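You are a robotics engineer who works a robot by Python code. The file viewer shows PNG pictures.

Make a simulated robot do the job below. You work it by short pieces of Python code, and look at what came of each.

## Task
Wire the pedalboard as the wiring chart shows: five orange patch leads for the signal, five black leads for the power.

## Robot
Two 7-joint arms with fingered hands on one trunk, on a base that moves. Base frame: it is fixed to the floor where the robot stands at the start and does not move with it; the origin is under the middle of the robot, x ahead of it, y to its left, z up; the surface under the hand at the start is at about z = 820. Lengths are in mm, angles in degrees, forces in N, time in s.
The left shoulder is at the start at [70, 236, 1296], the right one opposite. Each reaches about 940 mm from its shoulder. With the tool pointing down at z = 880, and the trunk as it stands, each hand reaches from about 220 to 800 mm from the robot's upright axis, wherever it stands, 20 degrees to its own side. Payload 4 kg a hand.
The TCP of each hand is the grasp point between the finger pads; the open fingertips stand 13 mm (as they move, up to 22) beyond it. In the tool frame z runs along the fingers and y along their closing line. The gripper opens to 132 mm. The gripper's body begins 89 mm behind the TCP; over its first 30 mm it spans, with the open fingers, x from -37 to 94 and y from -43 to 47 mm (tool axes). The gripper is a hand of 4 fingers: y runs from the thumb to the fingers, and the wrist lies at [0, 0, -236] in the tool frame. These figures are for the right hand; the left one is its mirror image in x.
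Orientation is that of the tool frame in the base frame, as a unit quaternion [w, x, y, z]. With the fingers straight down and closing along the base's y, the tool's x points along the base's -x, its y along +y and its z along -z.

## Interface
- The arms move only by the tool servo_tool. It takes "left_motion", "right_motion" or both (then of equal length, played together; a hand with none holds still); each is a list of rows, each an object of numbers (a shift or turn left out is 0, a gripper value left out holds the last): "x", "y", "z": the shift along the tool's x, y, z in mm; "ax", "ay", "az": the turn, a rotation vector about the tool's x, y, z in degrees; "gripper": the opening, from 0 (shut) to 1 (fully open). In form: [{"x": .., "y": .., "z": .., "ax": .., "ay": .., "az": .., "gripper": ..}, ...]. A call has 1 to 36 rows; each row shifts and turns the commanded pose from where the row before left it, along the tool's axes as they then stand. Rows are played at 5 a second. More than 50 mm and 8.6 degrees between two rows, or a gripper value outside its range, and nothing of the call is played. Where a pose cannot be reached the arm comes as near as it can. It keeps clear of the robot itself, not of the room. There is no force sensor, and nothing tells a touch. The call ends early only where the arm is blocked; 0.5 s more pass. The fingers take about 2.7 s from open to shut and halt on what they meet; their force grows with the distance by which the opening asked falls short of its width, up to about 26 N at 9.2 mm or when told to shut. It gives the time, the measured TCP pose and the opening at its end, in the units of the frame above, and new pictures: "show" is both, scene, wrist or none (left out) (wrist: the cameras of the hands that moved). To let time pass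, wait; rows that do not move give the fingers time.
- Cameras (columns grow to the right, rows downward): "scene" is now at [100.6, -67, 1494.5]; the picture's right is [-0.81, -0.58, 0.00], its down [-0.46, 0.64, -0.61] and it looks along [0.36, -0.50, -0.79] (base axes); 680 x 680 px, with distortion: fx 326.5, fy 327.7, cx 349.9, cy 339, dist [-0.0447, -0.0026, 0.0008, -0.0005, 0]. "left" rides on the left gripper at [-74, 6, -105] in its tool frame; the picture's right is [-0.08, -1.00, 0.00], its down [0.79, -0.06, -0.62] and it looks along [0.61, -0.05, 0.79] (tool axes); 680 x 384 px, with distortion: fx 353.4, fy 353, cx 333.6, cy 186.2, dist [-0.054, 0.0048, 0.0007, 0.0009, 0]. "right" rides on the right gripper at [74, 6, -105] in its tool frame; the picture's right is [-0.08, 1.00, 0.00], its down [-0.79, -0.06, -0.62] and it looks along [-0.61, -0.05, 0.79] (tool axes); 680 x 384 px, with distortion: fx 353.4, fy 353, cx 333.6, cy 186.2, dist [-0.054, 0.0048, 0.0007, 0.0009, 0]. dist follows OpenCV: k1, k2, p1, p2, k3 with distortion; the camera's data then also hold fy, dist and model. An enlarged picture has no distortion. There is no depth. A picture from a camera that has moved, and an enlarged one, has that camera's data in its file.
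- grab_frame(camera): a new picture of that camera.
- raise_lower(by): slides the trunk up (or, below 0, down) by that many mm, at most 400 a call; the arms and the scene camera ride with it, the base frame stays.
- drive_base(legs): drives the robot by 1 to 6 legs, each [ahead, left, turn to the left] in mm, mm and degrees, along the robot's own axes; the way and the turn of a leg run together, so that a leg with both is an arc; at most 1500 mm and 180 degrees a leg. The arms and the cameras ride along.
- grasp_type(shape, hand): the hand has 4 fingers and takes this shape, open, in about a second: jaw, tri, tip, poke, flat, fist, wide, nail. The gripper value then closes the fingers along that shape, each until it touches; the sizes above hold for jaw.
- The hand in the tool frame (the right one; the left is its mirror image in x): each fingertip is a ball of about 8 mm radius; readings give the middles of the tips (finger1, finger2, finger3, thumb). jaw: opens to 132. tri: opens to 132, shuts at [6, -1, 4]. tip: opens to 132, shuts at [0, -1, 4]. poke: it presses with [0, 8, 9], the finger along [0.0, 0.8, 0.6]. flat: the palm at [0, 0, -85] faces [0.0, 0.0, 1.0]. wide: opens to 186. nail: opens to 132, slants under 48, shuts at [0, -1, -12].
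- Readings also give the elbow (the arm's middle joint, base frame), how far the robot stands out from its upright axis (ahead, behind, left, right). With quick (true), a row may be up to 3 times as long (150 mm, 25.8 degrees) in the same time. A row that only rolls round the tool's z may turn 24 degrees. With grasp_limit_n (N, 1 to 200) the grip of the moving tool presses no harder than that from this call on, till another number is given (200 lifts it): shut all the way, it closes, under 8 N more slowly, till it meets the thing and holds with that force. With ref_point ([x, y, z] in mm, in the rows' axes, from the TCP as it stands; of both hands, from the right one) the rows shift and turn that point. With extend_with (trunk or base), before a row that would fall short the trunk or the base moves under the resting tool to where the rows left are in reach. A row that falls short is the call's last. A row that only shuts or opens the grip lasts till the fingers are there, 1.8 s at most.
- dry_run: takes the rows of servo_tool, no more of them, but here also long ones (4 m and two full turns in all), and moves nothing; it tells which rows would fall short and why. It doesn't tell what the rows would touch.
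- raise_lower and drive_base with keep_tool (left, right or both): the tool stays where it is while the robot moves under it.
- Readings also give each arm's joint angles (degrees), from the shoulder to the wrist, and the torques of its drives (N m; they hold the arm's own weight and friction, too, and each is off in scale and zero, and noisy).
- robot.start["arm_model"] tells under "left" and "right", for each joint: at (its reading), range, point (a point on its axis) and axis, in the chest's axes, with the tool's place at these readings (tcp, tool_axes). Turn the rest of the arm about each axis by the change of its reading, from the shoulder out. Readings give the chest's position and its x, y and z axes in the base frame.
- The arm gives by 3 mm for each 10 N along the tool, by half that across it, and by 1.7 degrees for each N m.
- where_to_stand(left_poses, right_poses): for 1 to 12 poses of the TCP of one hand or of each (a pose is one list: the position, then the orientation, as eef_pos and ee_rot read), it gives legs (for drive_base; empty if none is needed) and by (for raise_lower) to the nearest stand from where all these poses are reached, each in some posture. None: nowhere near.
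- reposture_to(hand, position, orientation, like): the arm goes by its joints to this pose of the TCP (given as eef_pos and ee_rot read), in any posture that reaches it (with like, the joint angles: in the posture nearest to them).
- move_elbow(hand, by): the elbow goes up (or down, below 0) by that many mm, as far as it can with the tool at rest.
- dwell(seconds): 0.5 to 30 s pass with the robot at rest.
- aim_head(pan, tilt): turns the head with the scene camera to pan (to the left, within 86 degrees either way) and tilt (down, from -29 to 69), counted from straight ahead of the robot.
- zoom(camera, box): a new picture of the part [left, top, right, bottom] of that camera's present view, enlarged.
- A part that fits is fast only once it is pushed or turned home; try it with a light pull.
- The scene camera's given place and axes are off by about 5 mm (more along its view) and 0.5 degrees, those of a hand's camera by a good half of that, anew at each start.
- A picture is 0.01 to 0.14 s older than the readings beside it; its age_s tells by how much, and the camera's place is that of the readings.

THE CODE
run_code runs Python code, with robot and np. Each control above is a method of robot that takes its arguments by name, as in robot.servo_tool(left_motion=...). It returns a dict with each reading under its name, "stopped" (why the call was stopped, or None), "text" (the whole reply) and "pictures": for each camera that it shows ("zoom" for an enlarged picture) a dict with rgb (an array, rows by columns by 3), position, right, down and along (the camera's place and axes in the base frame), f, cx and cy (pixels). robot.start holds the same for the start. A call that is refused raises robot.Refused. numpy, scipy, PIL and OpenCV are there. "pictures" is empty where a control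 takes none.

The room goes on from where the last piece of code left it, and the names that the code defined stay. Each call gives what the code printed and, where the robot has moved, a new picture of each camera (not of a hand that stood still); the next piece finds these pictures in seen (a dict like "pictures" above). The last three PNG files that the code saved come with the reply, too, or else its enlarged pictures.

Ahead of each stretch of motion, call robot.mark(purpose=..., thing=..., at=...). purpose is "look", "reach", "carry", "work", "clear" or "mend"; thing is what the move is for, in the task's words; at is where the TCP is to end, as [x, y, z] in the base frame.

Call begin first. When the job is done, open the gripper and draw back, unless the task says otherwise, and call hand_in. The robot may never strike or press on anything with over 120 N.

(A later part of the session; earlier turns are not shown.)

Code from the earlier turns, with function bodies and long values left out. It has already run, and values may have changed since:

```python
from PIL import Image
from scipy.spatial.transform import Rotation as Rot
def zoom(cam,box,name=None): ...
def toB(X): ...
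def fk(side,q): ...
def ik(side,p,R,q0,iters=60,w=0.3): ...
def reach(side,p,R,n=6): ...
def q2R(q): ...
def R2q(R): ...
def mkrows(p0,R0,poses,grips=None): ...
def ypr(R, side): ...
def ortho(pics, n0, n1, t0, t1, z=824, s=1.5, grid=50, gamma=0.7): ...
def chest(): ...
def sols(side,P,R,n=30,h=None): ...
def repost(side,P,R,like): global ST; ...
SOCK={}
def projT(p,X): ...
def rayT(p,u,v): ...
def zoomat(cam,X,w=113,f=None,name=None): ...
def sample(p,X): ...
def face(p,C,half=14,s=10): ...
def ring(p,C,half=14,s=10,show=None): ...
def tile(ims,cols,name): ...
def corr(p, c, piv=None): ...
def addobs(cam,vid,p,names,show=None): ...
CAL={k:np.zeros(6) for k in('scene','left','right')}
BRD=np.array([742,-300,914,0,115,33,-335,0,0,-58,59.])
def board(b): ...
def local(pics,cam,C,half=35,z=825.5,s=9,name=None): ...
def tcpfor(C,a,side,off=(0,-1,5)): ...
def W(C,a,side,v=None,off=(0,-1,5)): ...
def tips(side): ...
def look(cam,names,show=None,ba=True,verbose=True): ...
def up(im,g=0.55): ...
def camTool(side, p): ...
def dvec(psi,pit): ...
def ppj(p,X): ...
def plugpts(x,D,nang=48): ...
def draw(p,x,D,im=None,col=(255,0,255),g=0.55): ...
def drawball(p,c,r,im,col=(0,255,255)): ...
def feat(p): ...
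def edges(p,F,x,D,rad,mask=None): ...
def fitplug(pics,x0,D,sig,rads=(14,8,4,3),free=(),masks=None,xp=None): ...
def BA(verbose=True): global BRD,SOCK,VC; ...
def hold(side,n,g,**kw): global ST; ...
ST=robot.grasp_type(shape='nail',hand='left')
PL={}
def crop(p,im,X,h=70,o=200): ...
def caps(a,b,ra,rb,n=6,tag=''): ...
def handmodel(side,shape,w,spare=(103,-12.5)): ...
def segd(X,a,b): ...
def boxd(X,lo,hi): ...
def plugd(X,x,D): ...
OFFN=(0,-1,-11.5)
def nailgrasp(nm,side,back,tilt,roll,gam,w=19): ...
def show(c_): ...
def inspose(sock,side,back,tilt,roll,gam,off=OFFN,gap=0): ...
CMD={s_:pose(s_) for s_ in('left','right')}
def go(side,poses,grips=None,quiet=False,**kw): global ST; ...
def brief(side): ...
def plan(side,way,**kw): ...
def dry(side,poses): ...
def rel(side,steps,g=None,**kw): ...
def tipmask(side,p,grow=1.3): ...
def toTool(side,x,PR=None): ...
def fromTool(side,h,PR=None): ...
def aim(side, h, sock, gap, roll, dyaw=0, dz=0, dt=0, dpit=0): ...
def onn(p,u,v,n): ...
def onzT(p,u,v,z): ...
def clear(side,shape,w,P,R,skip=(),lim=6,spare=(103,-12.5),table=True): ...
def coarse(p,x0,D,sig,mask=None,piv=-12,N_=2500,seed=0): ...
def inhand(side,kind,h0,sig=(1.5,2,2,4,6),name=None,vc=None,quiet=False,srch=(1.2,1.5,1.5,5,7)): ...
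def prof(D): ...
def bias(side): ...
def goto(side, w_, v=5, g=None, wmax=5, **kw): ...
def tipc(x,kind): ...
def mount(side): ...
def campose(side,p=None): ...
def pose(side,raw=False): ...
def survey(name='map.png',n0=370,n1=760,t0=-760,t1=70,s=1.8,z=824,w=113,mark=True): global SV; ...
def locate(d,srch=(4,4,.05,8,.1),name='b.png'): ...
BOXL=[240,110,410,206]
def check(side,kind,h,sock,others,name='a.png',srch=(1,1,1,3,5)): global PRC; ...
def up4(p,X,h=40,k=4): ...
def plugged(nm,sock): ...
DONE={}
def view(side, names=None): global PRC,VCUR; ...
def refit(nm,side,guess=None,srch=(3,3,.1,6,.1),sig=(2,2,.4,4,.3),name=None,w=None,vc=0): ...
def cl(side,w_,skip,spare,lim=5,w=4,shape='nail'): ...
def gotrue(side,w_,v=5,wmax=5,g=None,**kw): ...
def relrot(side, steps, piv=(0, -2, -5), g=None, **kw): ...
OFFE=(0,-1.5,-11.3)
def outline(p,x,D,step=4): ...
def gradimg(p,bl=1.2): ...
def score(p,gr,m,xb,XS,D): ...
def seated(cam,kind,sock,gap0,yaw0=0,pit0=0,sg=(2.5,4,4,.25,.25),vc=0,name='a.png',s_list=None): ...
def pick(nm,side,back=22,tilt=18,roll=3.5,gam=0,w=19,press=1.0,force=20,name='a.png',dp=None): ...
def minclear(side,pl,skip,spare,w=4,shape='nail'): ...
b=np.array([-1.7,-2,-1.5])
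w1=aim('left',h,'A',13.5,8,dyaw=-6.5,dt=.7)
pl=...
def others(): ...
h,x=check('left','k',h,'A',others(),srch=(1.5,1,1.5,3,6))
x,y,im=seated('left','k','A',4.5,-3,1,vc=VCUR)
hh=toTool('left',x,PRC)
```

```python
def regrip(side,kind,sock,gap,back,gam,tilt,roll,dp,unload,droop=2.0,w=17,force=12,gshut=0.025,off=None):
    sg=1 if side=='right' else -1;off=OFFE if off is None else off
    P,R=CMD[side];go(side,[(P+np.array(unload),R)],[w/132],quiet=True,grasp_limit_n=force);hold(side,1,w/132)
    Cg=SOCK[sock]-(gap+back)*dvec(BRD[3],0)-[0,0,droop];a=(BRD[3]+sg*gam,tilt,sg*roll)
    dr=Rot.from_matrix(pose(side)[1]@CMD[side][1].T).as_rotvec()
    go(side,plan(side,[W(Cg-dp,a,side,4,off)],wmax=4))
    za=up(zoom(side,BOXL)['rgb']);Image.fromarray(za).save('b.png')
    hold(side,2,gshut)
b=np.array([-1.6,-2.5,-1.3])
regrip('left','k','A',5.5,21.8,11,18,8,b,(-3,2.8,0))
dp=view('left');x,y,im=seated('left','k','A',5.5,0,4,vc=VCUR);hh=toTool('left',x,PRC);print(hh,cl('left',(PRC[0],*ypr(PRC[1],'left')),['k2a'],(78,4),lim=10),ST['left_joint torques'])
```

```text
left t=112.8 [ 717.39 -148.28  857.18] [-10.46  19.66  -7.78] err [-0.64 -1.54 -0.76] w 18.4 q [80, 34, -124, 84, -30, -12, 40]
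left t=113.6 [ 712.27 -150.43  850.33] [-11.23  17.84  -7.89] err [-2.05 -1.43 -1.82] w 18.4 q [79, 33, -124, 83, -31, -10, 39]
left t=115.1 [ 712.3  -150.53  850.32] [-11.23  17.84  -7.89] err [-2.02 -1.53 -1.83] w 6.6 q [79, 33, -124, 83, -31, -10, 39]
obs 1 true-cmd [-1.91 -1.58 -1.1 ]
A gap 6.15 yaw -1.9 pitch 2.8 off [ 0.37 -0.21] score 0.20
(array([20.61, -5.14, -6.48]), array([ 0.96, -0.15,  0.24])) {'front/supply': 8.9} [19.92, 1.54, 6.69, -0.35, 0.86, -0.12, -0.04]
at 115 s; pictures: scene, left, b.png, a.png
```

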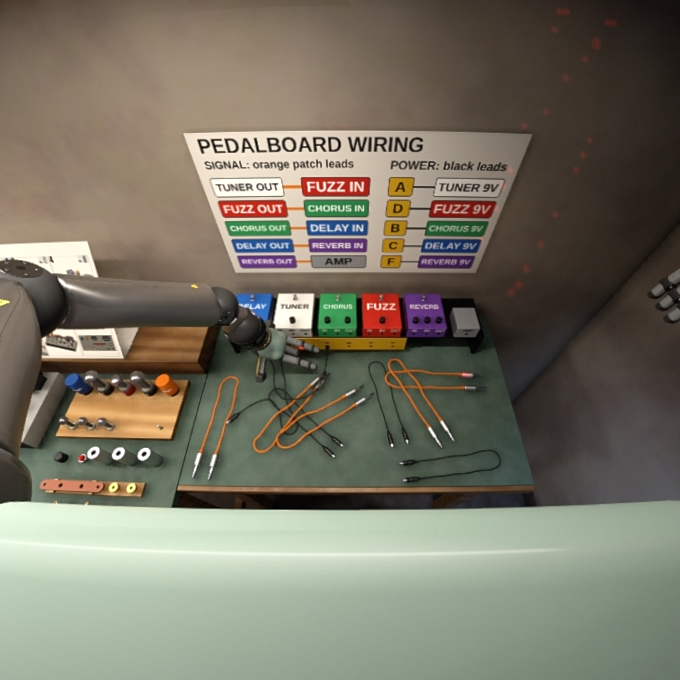

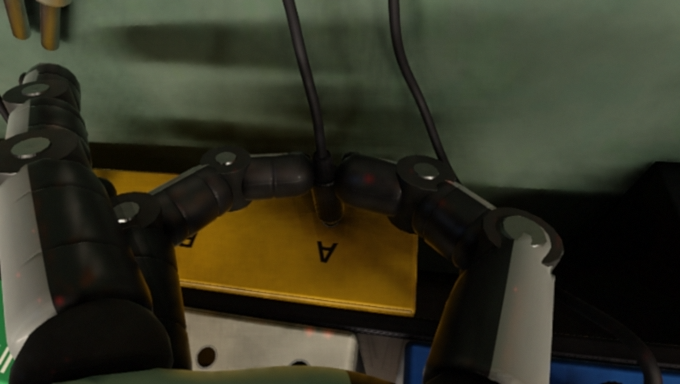

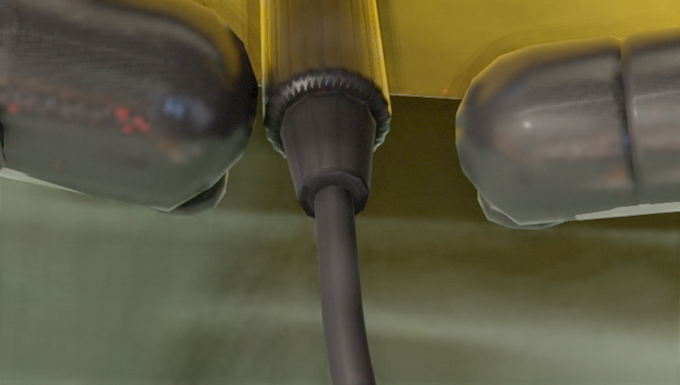

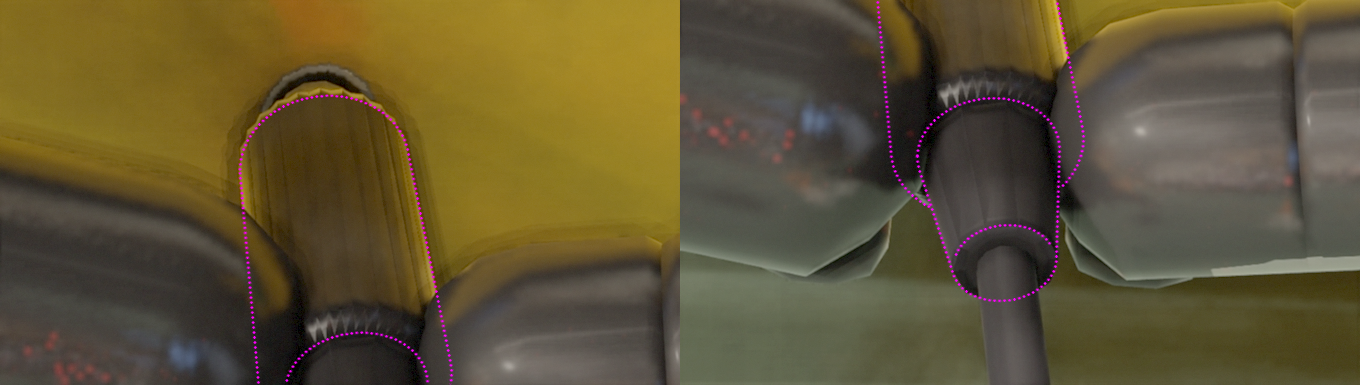

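```python
relrot('left',[(.5,-.9,1.2,0,0),(2,-.6,.5,0,0),(2,-.6,.4,0,0),(2,0,0,0,0),(2,0,0,0,0),(2,0,0,0,0)],piv=OFFE)
dp=view('left');x,y,im=seated('left','k','A',0.8,0,0,vc=VCUR);hh=toTool('left',x,PRC);print(hh,cl('left',(PRC[0],*ypr(PRC[1],'left')),['k2a'],(78,4),lim=6),ST['left_joint torques'])
```

```text
left t=116.7 [ 720.2  -152.55  851.6 ] [-11.34  17.54  -7.93] err [-4.63 -1.44 -2.65] w 5.8 q [79, 32, -124, 81, -31, -8, 39]
obs 1 true-cmd [-4.62 -1.39 -2.75]
A gap 0.10 yaw 0.7 pitch 2.7 off [-0.14  0.11] score 0.22
(array([18.8 , -5.9 , -7.45]), array([ 0.96, -0.2 ,  0.22])) {'front/supply': 1.2, 'palm/pedals': 2.7, 'tmid/supply': 5.6, 'front/plate': 5.9, 'tdist/supply': 6.0} [24.4, 0.53, 9.06, -2.28, 2.44, -0.92, -0.11]
at 117 s; pictures: scene, left, a.png
```

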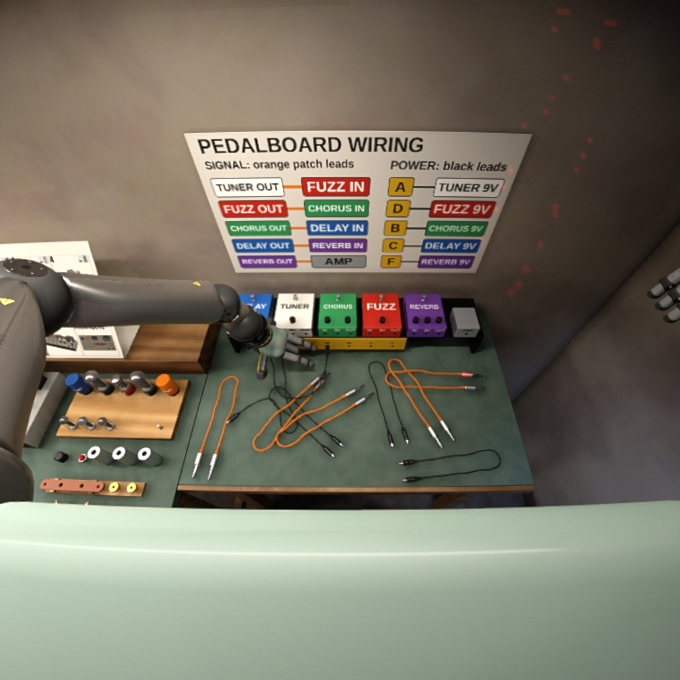

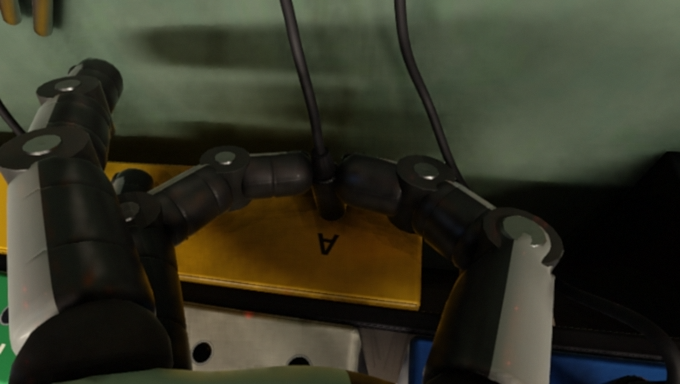

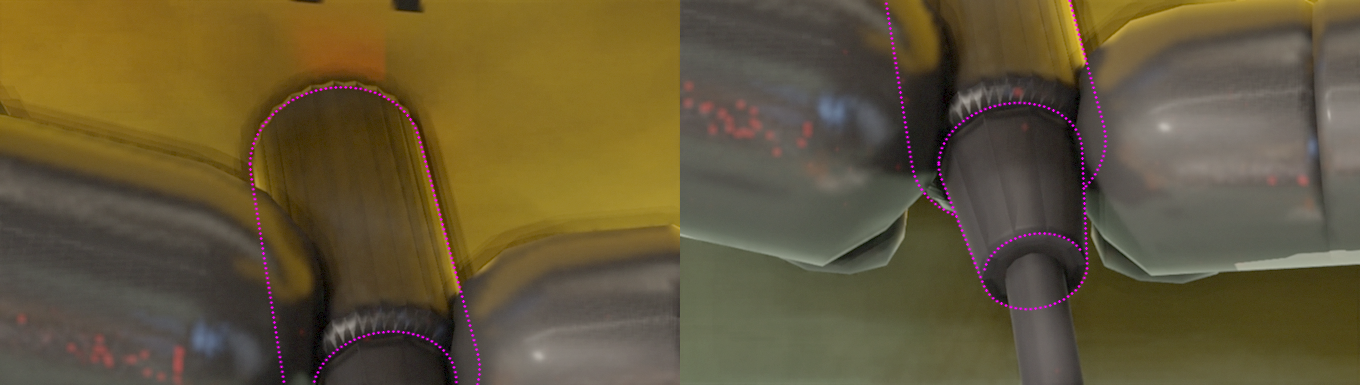

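```python
def finish(side,nm,sock,back,press=1.2,piv=None,w=19):
    piv=OFFE if piv is None else piv
    if press: relrot(side,[(press,0,.3,0,0)],piv=piv,quiet=True);print('press',ST[side+'_joint torques'])
    relrot(side,[(-(back+press)/2,0,-.3,0,0)]*2,piv=piv)
    dp=view(side);x,y,im=seated(side,nm[0],sock,0.3,0,0,vc=VCUR);print('pull',ST[side+'_joint torques']);return y,dp
y,dp=finish('left','k2a','A',4.6)
```

```text
press [24.2, 0.35, 9.64, -3.09, 2.73, -1.1, -0.07]
left t=118.0 [ 718.48 -150.92  852.5 ] [-11.23  17.82  -7.95] err [-1.74  0.19 -1.45] w 5.9 q [79, 32, -124, 82, -31, -9, 39]
obs 1 true-cmd [-2.2  -0.59 -1.92]
A gap 1.18 yaw 0.2 pitch 1.7 off [0.27 0.02] score 0.21
pull [20.84, 1.2, 7.34, -0.16, 1.35, -0.15, -0.11]
at 118 s; pictures: scene, a.png
```

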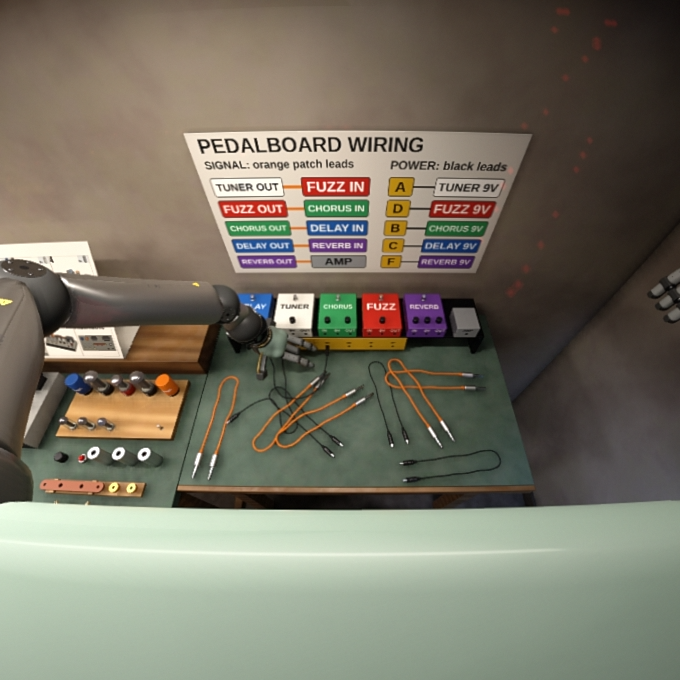

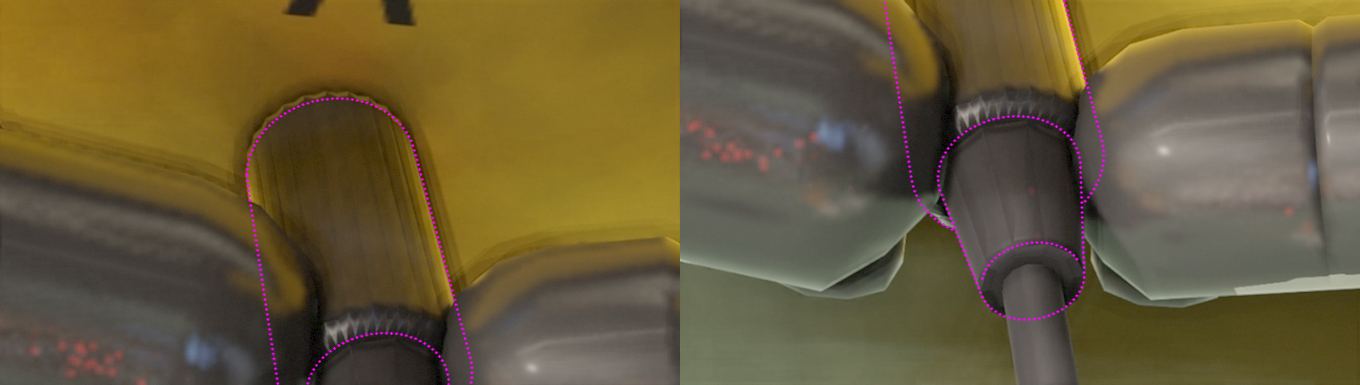

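```python
relrot('left',[(-2.5,0,0,0,0)],piv=OFFE);print(ST['left_joint torques'])
dp=view('left');x,y,im=seated('left','k','A',0.3,0,0,vc=VCUR)
def release(side,nm,sock,way,w=19,fwd=2.0,lift=20,shape='nail'):
    plugged(nm,sock);P,R=CMD[side];a0=ypr(R,side)
    robot.mark(purpose='clear',thing='plug in '+sock.replace('_',' ').upper(),at=list(toB(way[-1][0])))
    rel(side,[(fwd,0,0)],g=w/132,quiet=True);hold(side,1,w/132)
    pl=plan(side,[(P-R[:,2]*lift-[3,0,0],*a0,10)]+way);print(len(pl),dry(side,pl),minclear(side,pl,[],(103,-12),w,shape));go(side,pl)
if y[0]<1.5:
    release('left','k2a','A',[([665,-130,915],0,18,-8,20),([600,-20,985],-10,18,-5,30)])
    survey(s=1.9)
```

```text
left t=118.7 [ 719.6  -152.91  853.24] [-11.29  17.85  -7.83] err [ 1.88 -1.81 -0.71] w 5.6 q [79, 32, -124, 82, -31, -9, 39]
[19.37, 1.07, 6.13, 1.01, 0.54, 0.49, -0.05]
obs 2 true-cmd [ 0.43 -1.8  -0.81]
A gap 0.02 yaw 2.1 pitch 0.7 off [-0.22 -0.04] score 0.21
left t=119.7 [ 719.07 -153.45  852.56] [-11.39  17.86  -7.96] err [-0.66 -2.34 -1.39] w 19.1 q [79, 32, -123, 82, -31, -9, 39]
12 every row is in reach [5.1, 9.2, 4.6, 6.7, 23.8, 30, 30, 30, 30, 30, 30, 30]
left t=122.6 [597.2  -20.38 984.27] [-10.01  18.16  -5.25] err [-2.8  -0.38 -0.73] w 19.0 q [96, 69, -122, 119, -47, -17, 34]
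at 123 s; pictures: scene, left, a.png, map.png
```

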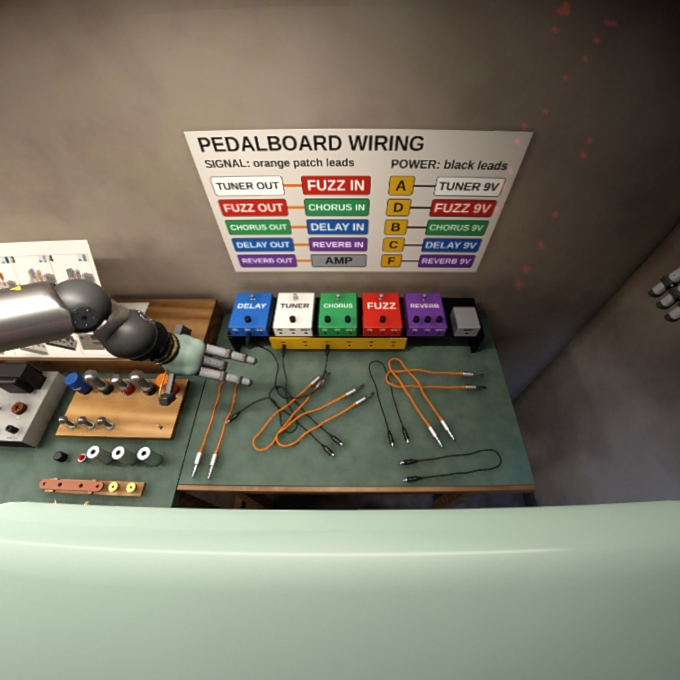

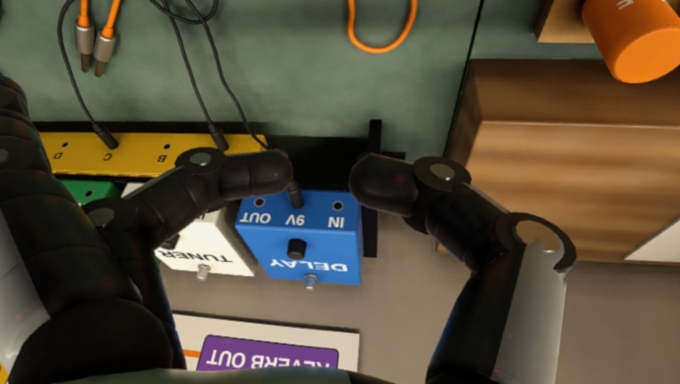

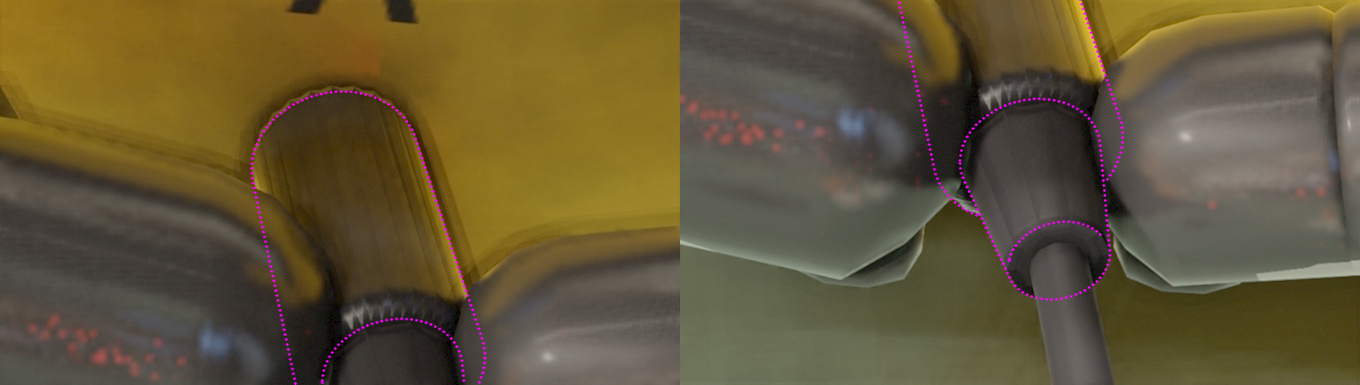

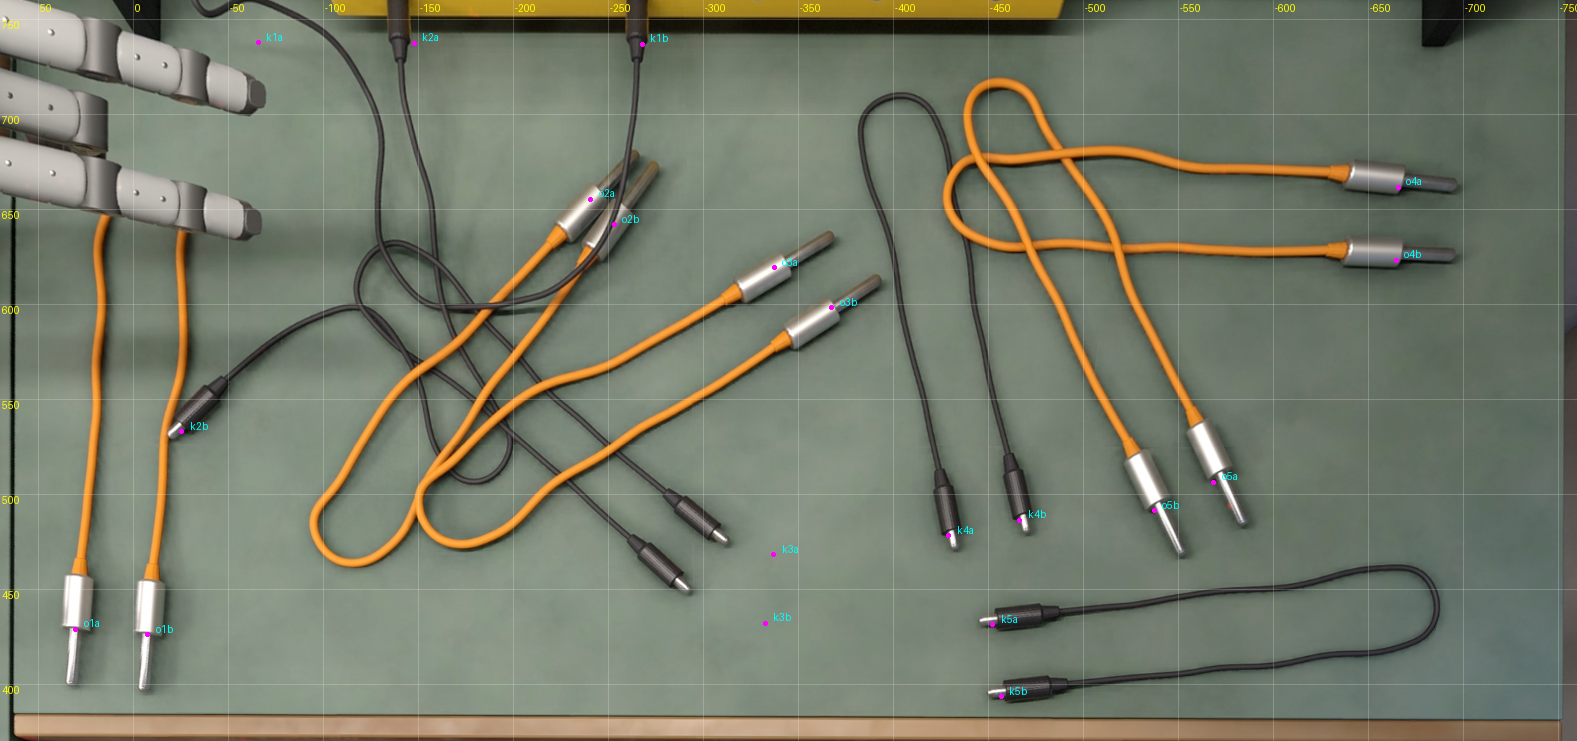

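```python
locate({'k2b':(537,-26,133),'k3a':(480,-305,-132),'k3b':(456,-286,-135),'o3a':(623,-343,-60),'o3b':(601,-368,-58),'o2a':(659,-244,-42)})
PL['o2b']=np.array([650,-258,826.8,-35,0.])
for roll in(5,6.5):
    C,a,P,R=nailgrasp('k3a','left',21.5,18,roll,0);print(roll,show(clear('left','nail',19,P,R,['k3a'],4)))
C,a,P,R=nailgrasp('k3a','left',21.5,18,6,0);b=np.array([-1.5,-1.5,-1.])
pl=plan('left',[([550,-170,960],-70,15,-5,35),W(C+[6,6,34]-b,a,'left',22,OFFN)]);print(len(pl),dry('left',pl))
pl2=plan('left',[W(C-b,a,'left',22,OFFN),([540,-270,900],-80,18,-6),([690,-209,862],-7,18,-8)],start=pl[-1]);print(dry('left',pl[1::2]+pl2[::2]))
```

```text
k2b [536.45 -25.47 825.6  135.12   0.1 ] (69, 0.43) 0.73
k3a [ 479.56 -306.16  825.61 -129.07   -0.02] (67, 0.46) 0.78
k3b [ 454.66 -286.3   825.64 -131.59    0.08] (68, 0.52) 0.77
o3a [ 620.13 -342.27  826.75  -59.22    0.06] (91, 0.32) 0.79
o3b [ 596.38 -367.71  826.72  -57.09    0.01] (93, 0.42) 0.78
o2a [ 654.15 -247.29  826.77  -47.16    0.09] (88, 0.65) 0.68
5 {'fdist/k3b': -2.4, 'fmid/k3b': 1.1, 'ftip/k3b': 1.3}
6.5 {'fdist/k3b': -1.2, 'ftip/k3b': 1.8, 'fmid/k3b': 2.4}
17 every row is in reach
every row is in reach
at 123 s; pictures: scene, b.png
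```

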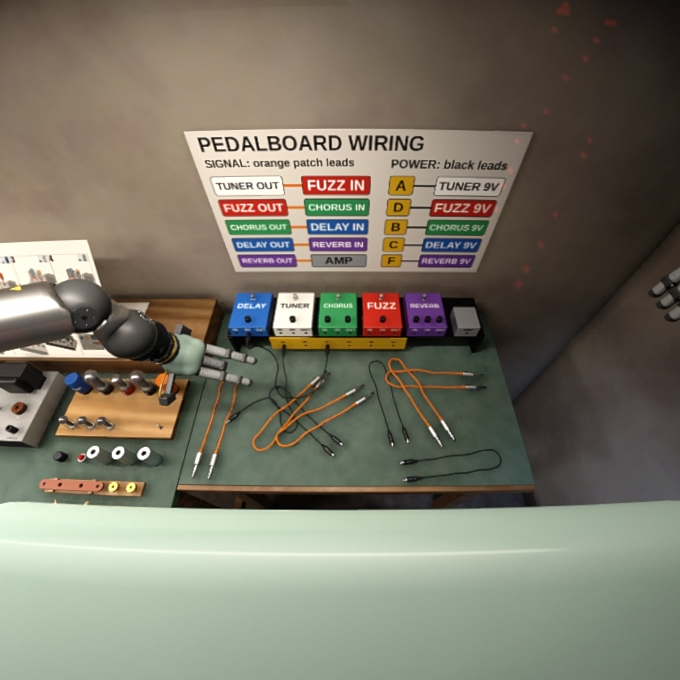

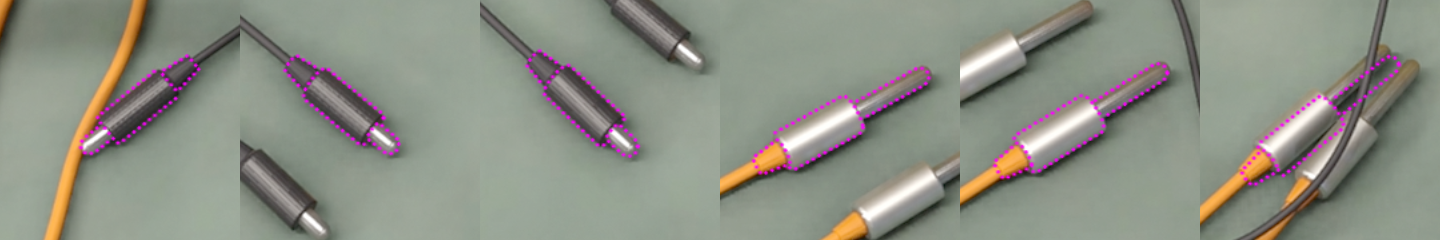

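```python
PL['o2a']=np.array([657,-243,826.8,-42,0.])
robot.mark(purpose='reach',thing='black power lead for B',at=list(toB(P)))
go('left',pl,[0.12]*len(pl))
x,im=refit('k3a','left',srch=(3,3,.1,6,.1),name='a.png');PL['k3a']=x
for roll in(6,7):
    C,a,P,R=nailgrasp('k3a','left',21.5,18,roll,0,w=15.5);print(roll,show(clear('left','nail',15.5,P,R,['k3a'],4)))
```

```text
left t=126.4 [ 496.18 -286.29  854.1 ] [-129.09   17.99   -6.42] err [-0.53 -2.91 -1.17] w 15.2 q [82, 16, -128, 94, -44, 7, -51]
k3a [ 479.69 -308.76  825.16 -128.92    0.64] moved [ 0.13 -2.6  -0.45  0.15  0.66] (225, 0.69) 0.50
6 {'fdist/k3b': -0.5, 'fmid/k3b': 0.6}
7 {'fdist/k3b': 0.2, 'fmid/k3b': 1.5}
at 126 s; pictures: scene, left, a.png
```

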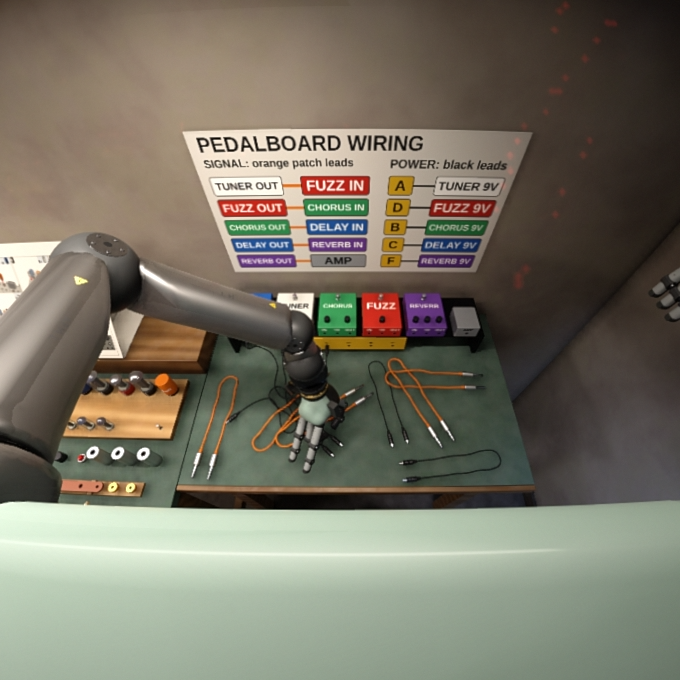

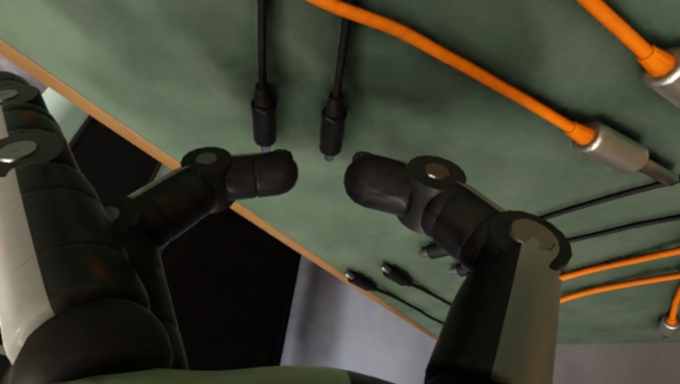

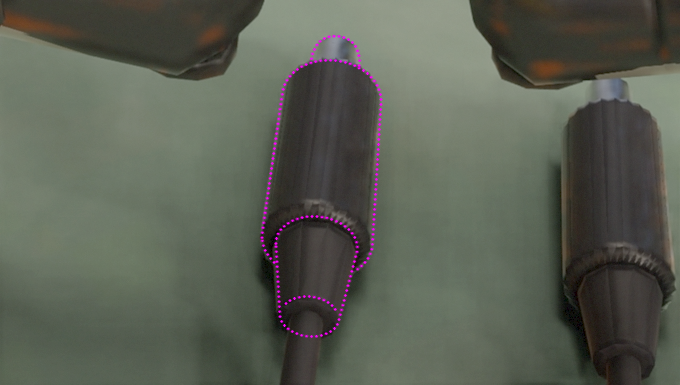

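```python
OFFN=(0,-2,-11.5);OFFE=(0,-2.2,-11.3)
robot.mark(purpose='carry',thing='black power lead to socket B',at=list(toB([712,-209,858])))
h=pick('k3a','left',back=21.5,roll=6,w=16)
```

```text
left t=128.0 [ 488.53 -291.93  820.88] [-128.97   17.92   -6.59] err [-0.52 -2.    1.06] w 16.2 q [78, 14, -129, 90, -42, 6, -52]
left t=129.2 [ 488.1  -291.01  820.38] [-129.03   17.97   -6.65] err [-0.95 -1.08  0.57] w 8.4 q [78, 14, -129, 90, -42, 6, -52]
left t=130.3 [ 488.86 -291.09  836.52] [-128.96   17.89   -6.29] err [-0.19 -1.17 -1.3 ] w 6.5 q [80, 15, -128, 92, -43, 6, -51]
left t=131.0 [ 488.91 -290.91  836.8 ] [-128.99   17.93   -6.32] err [-0.14 -0.99 -1.02] w 5.3 q [80, 15, -128, 92, -43, 6, -51]
in hand [16.84 -0.92 -0.85] yaw/tilt 0.1 11.5 world [ 480.22 -304.15  842.65 -128.38    6.45] (287, 0.53) score 0.40
at 131 s; pictures: scene, left, a.png
```

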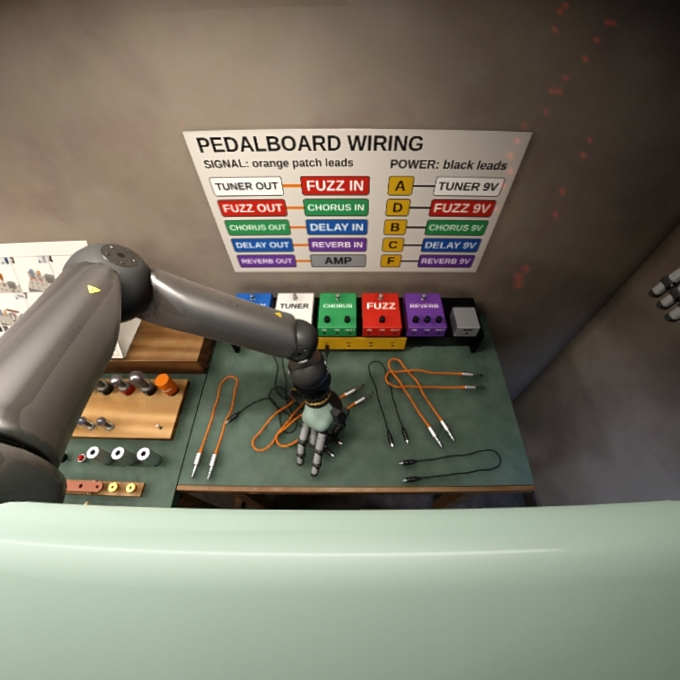

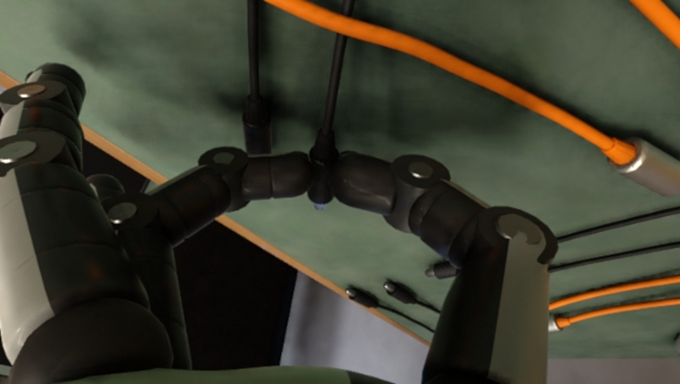

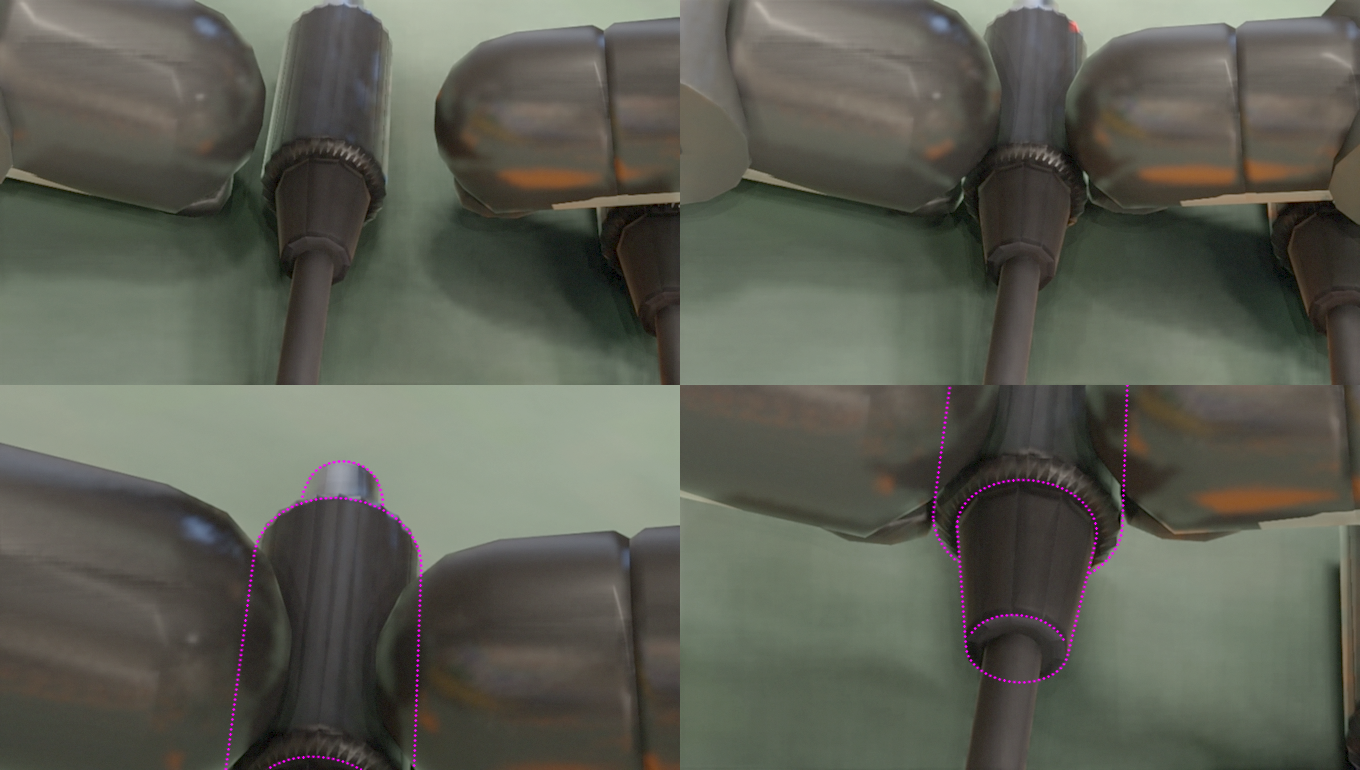

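```python
b=np.array([-1.8,-1.8,-1.3]);w1=aim('left',h,'B',14,9,dyaw=-7.5,dt=.8);print(w1)
print(cl('left',aim('left',h,'B',5.4,9,dyaw=-7.5,dt=.8),['k3a'],(78,4)))
pl=plan('left',[([490,-305,875],-105,22,-6,14),([560,-285,935],-50,28,-7,18),([645,-232,955],-14,26,-8,18),([668,-211,900],w1[1],w1[2]+3,-9,16),([684,-209,866],*w1[1:],12),(w1[0]-b,*w1[1:],7)],psi0=-129);print(len(pl),dry('left',pl),minclear('left',pl,['k3a'],(78,4)))
go('left',pl)
h,x=check('left','k',h,'B',others(),srch=(1.5,1,1.5,3,7));print(ST['left_joint torques'])
```

```text
(array([ 706.59, -206.6 ,  859.35]), np.float64(-7.624244337115454), np.float64(11.44032719989559), -9)
{'front/supply': 0.8, 'front/plate': 2.9, 'front/pedals': 3.6, 'palm/pedals': 3.6}
28 every row is in reach [13.1, 25.0, 30, 30, 30, 30, 30, 30, 30, 30, 30, 30, 30, 30, 30, 30, 30, 30, 30, 30, 30, 30, 22.8, 14.8, 11.7, 7.9, 6.2, 5.8]
left t=136.9 [ 707.14 -206.3   858.9 ] [-7.8  11.45 -8.78] err [-1.26 -1.5  -1.76] w 4.8 q [71, 28, -105, 77, -48, -11, 39]
h [17.03 -1.   -0.71] yaw/tilt 0.6 10.1 | tip [-3.68 -0.24 -0.5 ] front [-12.78   1.03  -0.72] yaw,pitch -8.0 1.4 obs 3 true-cmd [-0.81 -1.53 -1.9 ]
[20.51, 1.26, 7.33, 1.02, 0.52, -0.03, -0.06]
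at 137 s; pictures: scene, left, a.png
```

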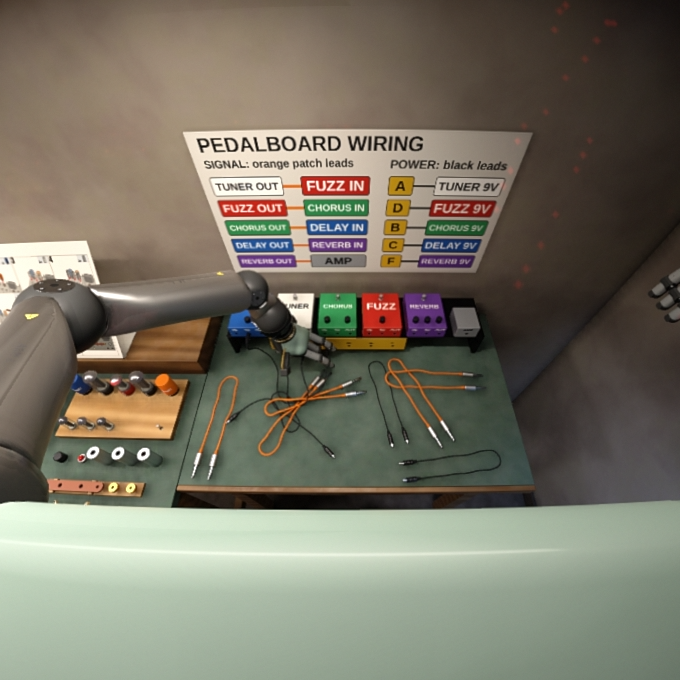

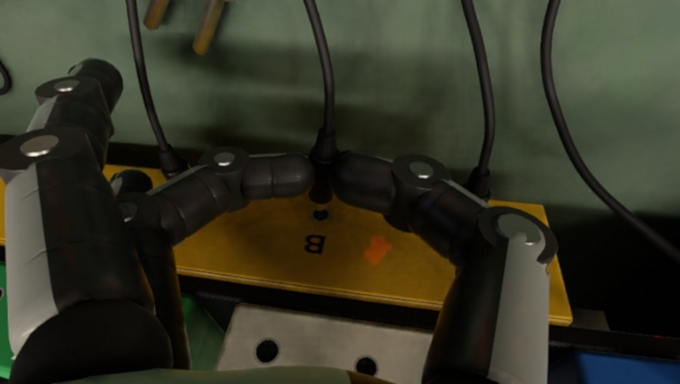

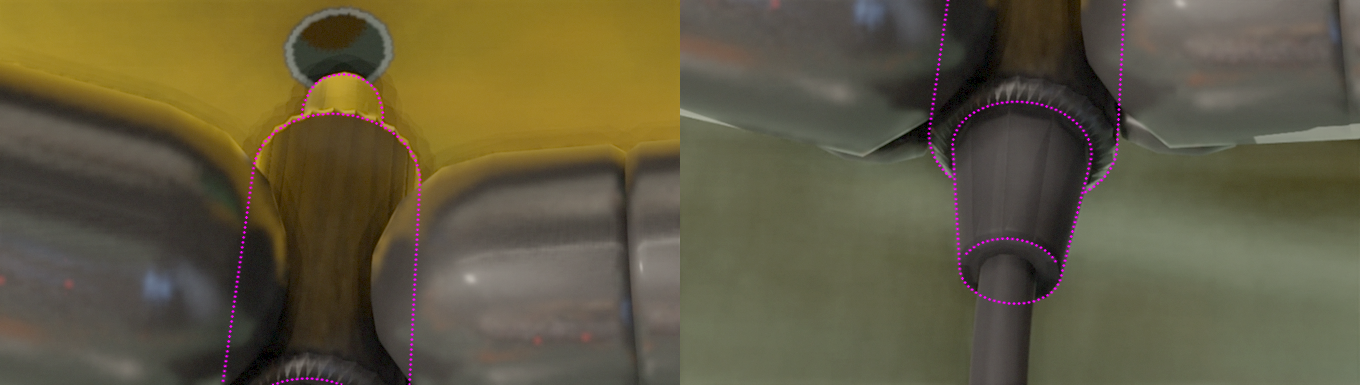

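```python
robot.mark(purpose='work',thing='black plug into socket B',at=list(toB(CMD['left'][0]+[14,0,0])))
relrot('left',[(1.5,0,.5,0,0),(2.3,0,0,0,0),(2,-.2,0,0,0),(1.6,-.6,.2,0,0),(1.4,-.6,.2,0,0)])
dp=view('left');x,y,im=seated('left','k','B',5.6,-6.5,1,vc=VCUR);hh=toTool('left',x,PRC);print(hh,cl('left',(PRC[0],*ypr(PRC[1],'left')),['k3a'],ST['left_fingertips'][2][1:],lim=6),ST['left_joint torques'])
```

```text
left t=138.3 [ 717.78 -207.21  860.83] [-7.8  11.47 -8.73] err [ 0.59 -1.01 -0.73] w 0.1 q [72, 27, -105, 75, -48, -10, 38]
obs 3 true-cmd [ 0.09 -1.29 -1.2 ]
B gap 4.86 yaw -7.3 pitch 0.0 off [-0.07  0.02] score 0.05
(array([15.15, -1.59, -0.28]), array([ 0.98, -0.  ,  0.2 ])) {'palm/pedals': 3.2, 'front/supply': 3.4, 'front/plate': 3.7, 'front/pedals': 4.0} [20.56, 1.89, 7.06, 1.04, 0.63, -0.11, -0.06]
at 138 s; pictures: scene, left, a.png
```

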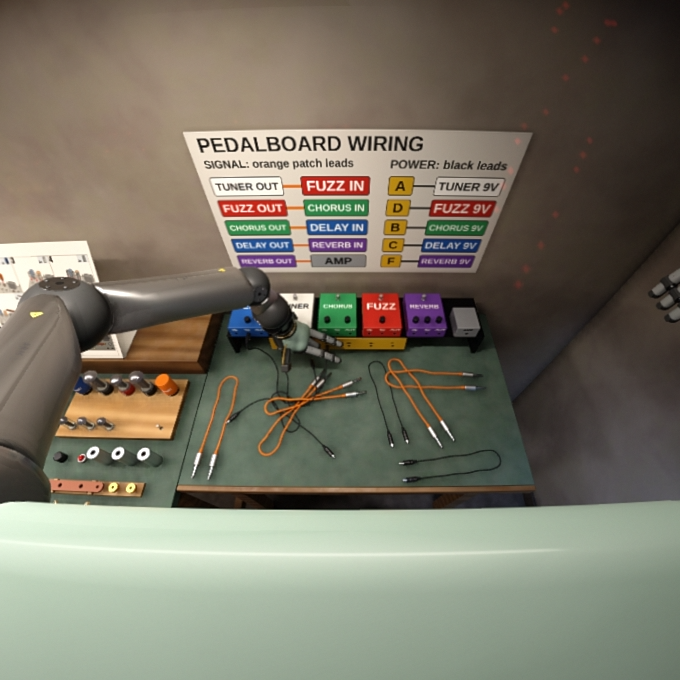

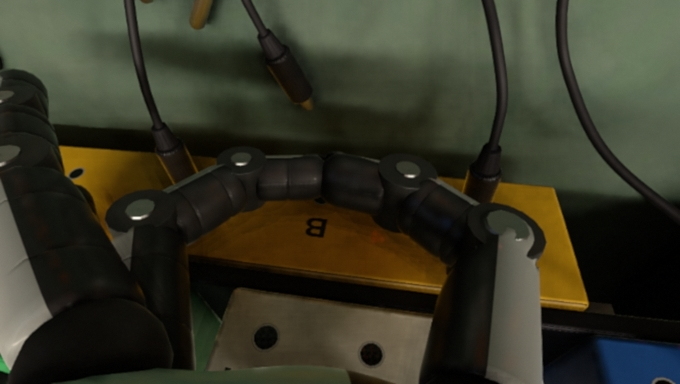

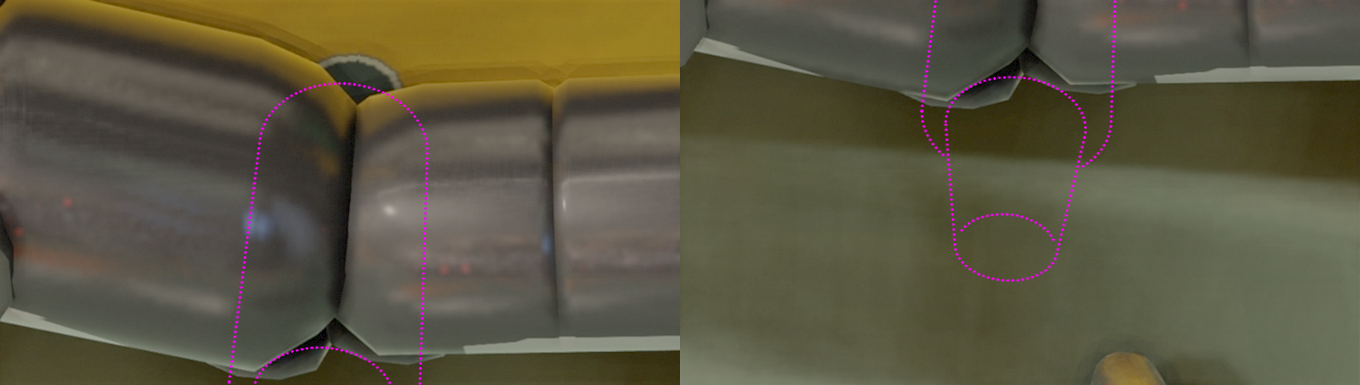

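```python
fl=corr(seen['left'],CAL['left']+VCUR);b_=onzT(fl,266,32,825.6);r_=onzT(fl,308,108,825.6);ps_=np.degrees(np.arctan2(*(r_-b_)[[1,0]]));g=r_-9*dvec(ps_,0);print(b_,r_,ps_)
print('pins',onzT(fl,200,22,826.8),onzT(fl,147,0,826.8))
x,im=refit('k3a','left',(g[0],g[1],ps_),srch=(3,3,.1,8,.1),vc=VCUR,name='a.png');PL['k3a']=x
survey(n0=520,t0=-420,t1=-50,s=3)
```

```text
[ 685.31 -233.33  825.6 ] [ 720.53 -220.5   825.6 ] 20.02209948231929
pins [ 680.88 -259.21  826.8 ] [ 672.12 -278.59  826.8 ]
k3a [ 715.07 -222.42  825.09   23.03   -0.06] moved [ 3.    1.16 -0.52  3.   -0.06] (208, 0.53) 0.47
at 138 s; pictures: a.png, map.png
```

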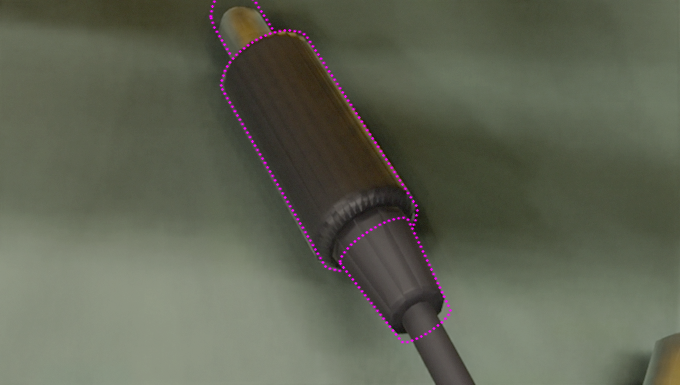

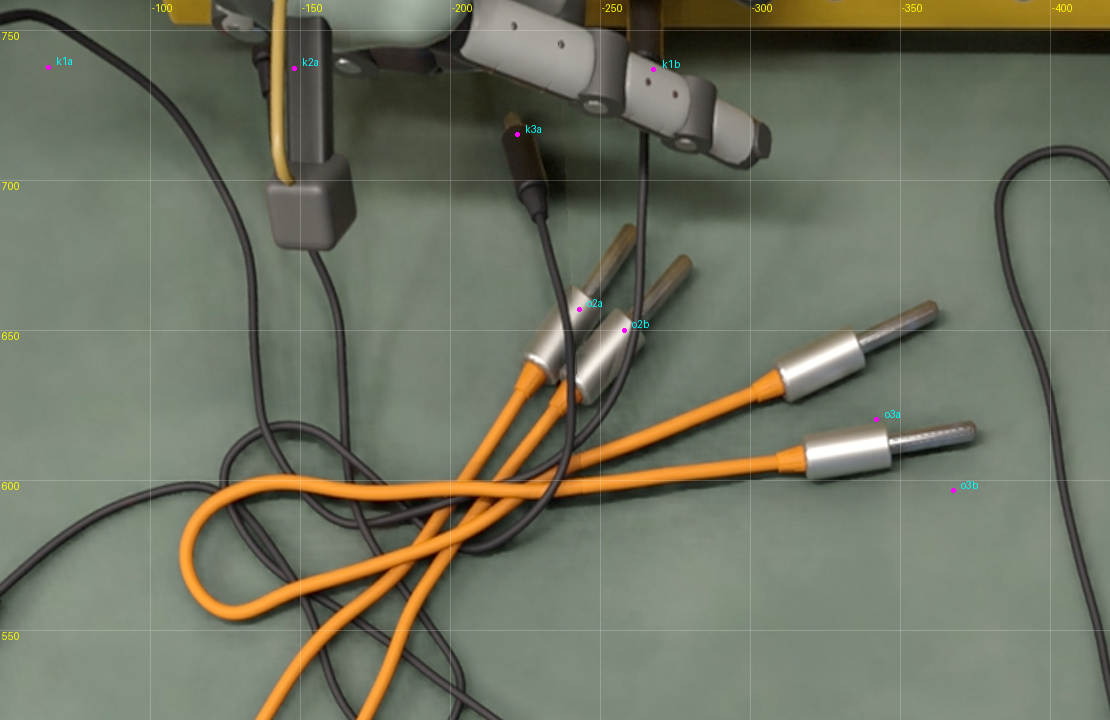

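```python
PL['k3a']=PL['k3a']+[-1,0,0.5,0,-6]
x,im=refit('k3a','left',srch=(2,2,1,4,6),sig=(2,2,1,4,5),vc=VCUR,name='a.png');PL['k3a']=x
PL['o2a']=np.array([661,-245,826.8,-34,0]);PL['o2b']=np.array([653,-261,826.8,-39,0]);PL['o3a']=np.array([644,-336,826.8,-63,0]);PL['o3b']=np.array([612,-346,826.8,-81,0])
print(x[:3]-21*dvec(x[3],x[4]))
for yaw in(0,5,10):
    C,a,P,R=nailgrasp('k3a','left',21,18,3.5,x[3]-yaw,w=19);print(yaw,show(clear('left','nail',19,P,R,['k3a'],6)),show(clear('left','nail',5,P+[0,0,15],R,['k3a'],6,spare=(78,4))))
```

```text
k3a [ 714.07 -222.9   824.87   16.6   -11.55] moved [-0.01 -0.48 -0.72 -6.42 -5.49] (265, 0.62) 0.57
[ 694.35 -228.77  829.08]
0 {'fdist/o2a': 1.4, 'rear/mat': 2.6, 'ftip/mat': 3.1, 'fmid/o2a': 3.4} {'rear/mat': 0.4, 'fmid/k1b': 4.3}
5 {'rear/mat': 2.6, 'ftip/mat': 3.1, 'fdist/o2a': 3.3, 'front/supply': 4.2, 'fmid/o2a': 5.5} {'rear/mat': 0.4, 'fmid/k1b': 1.2, 'front/supply': 1.3, 'fdist/k1b': 4.6, 'front/k1b': 5.5}
10 {'front/supply': -4.6, 'rear/mat': 2.6, 'fmid/k1b': 2.7, 'ftip/mat': 3.1, 'fdist/o2a': 5.5} {'front/supply': -5.3, 'fmid/k1b': -1.8, 'rear/mat': 0.4, 'fdist/k1b': 2.8, 'front/k1b': 3.9}
at 138 s; pictures: a.png
```

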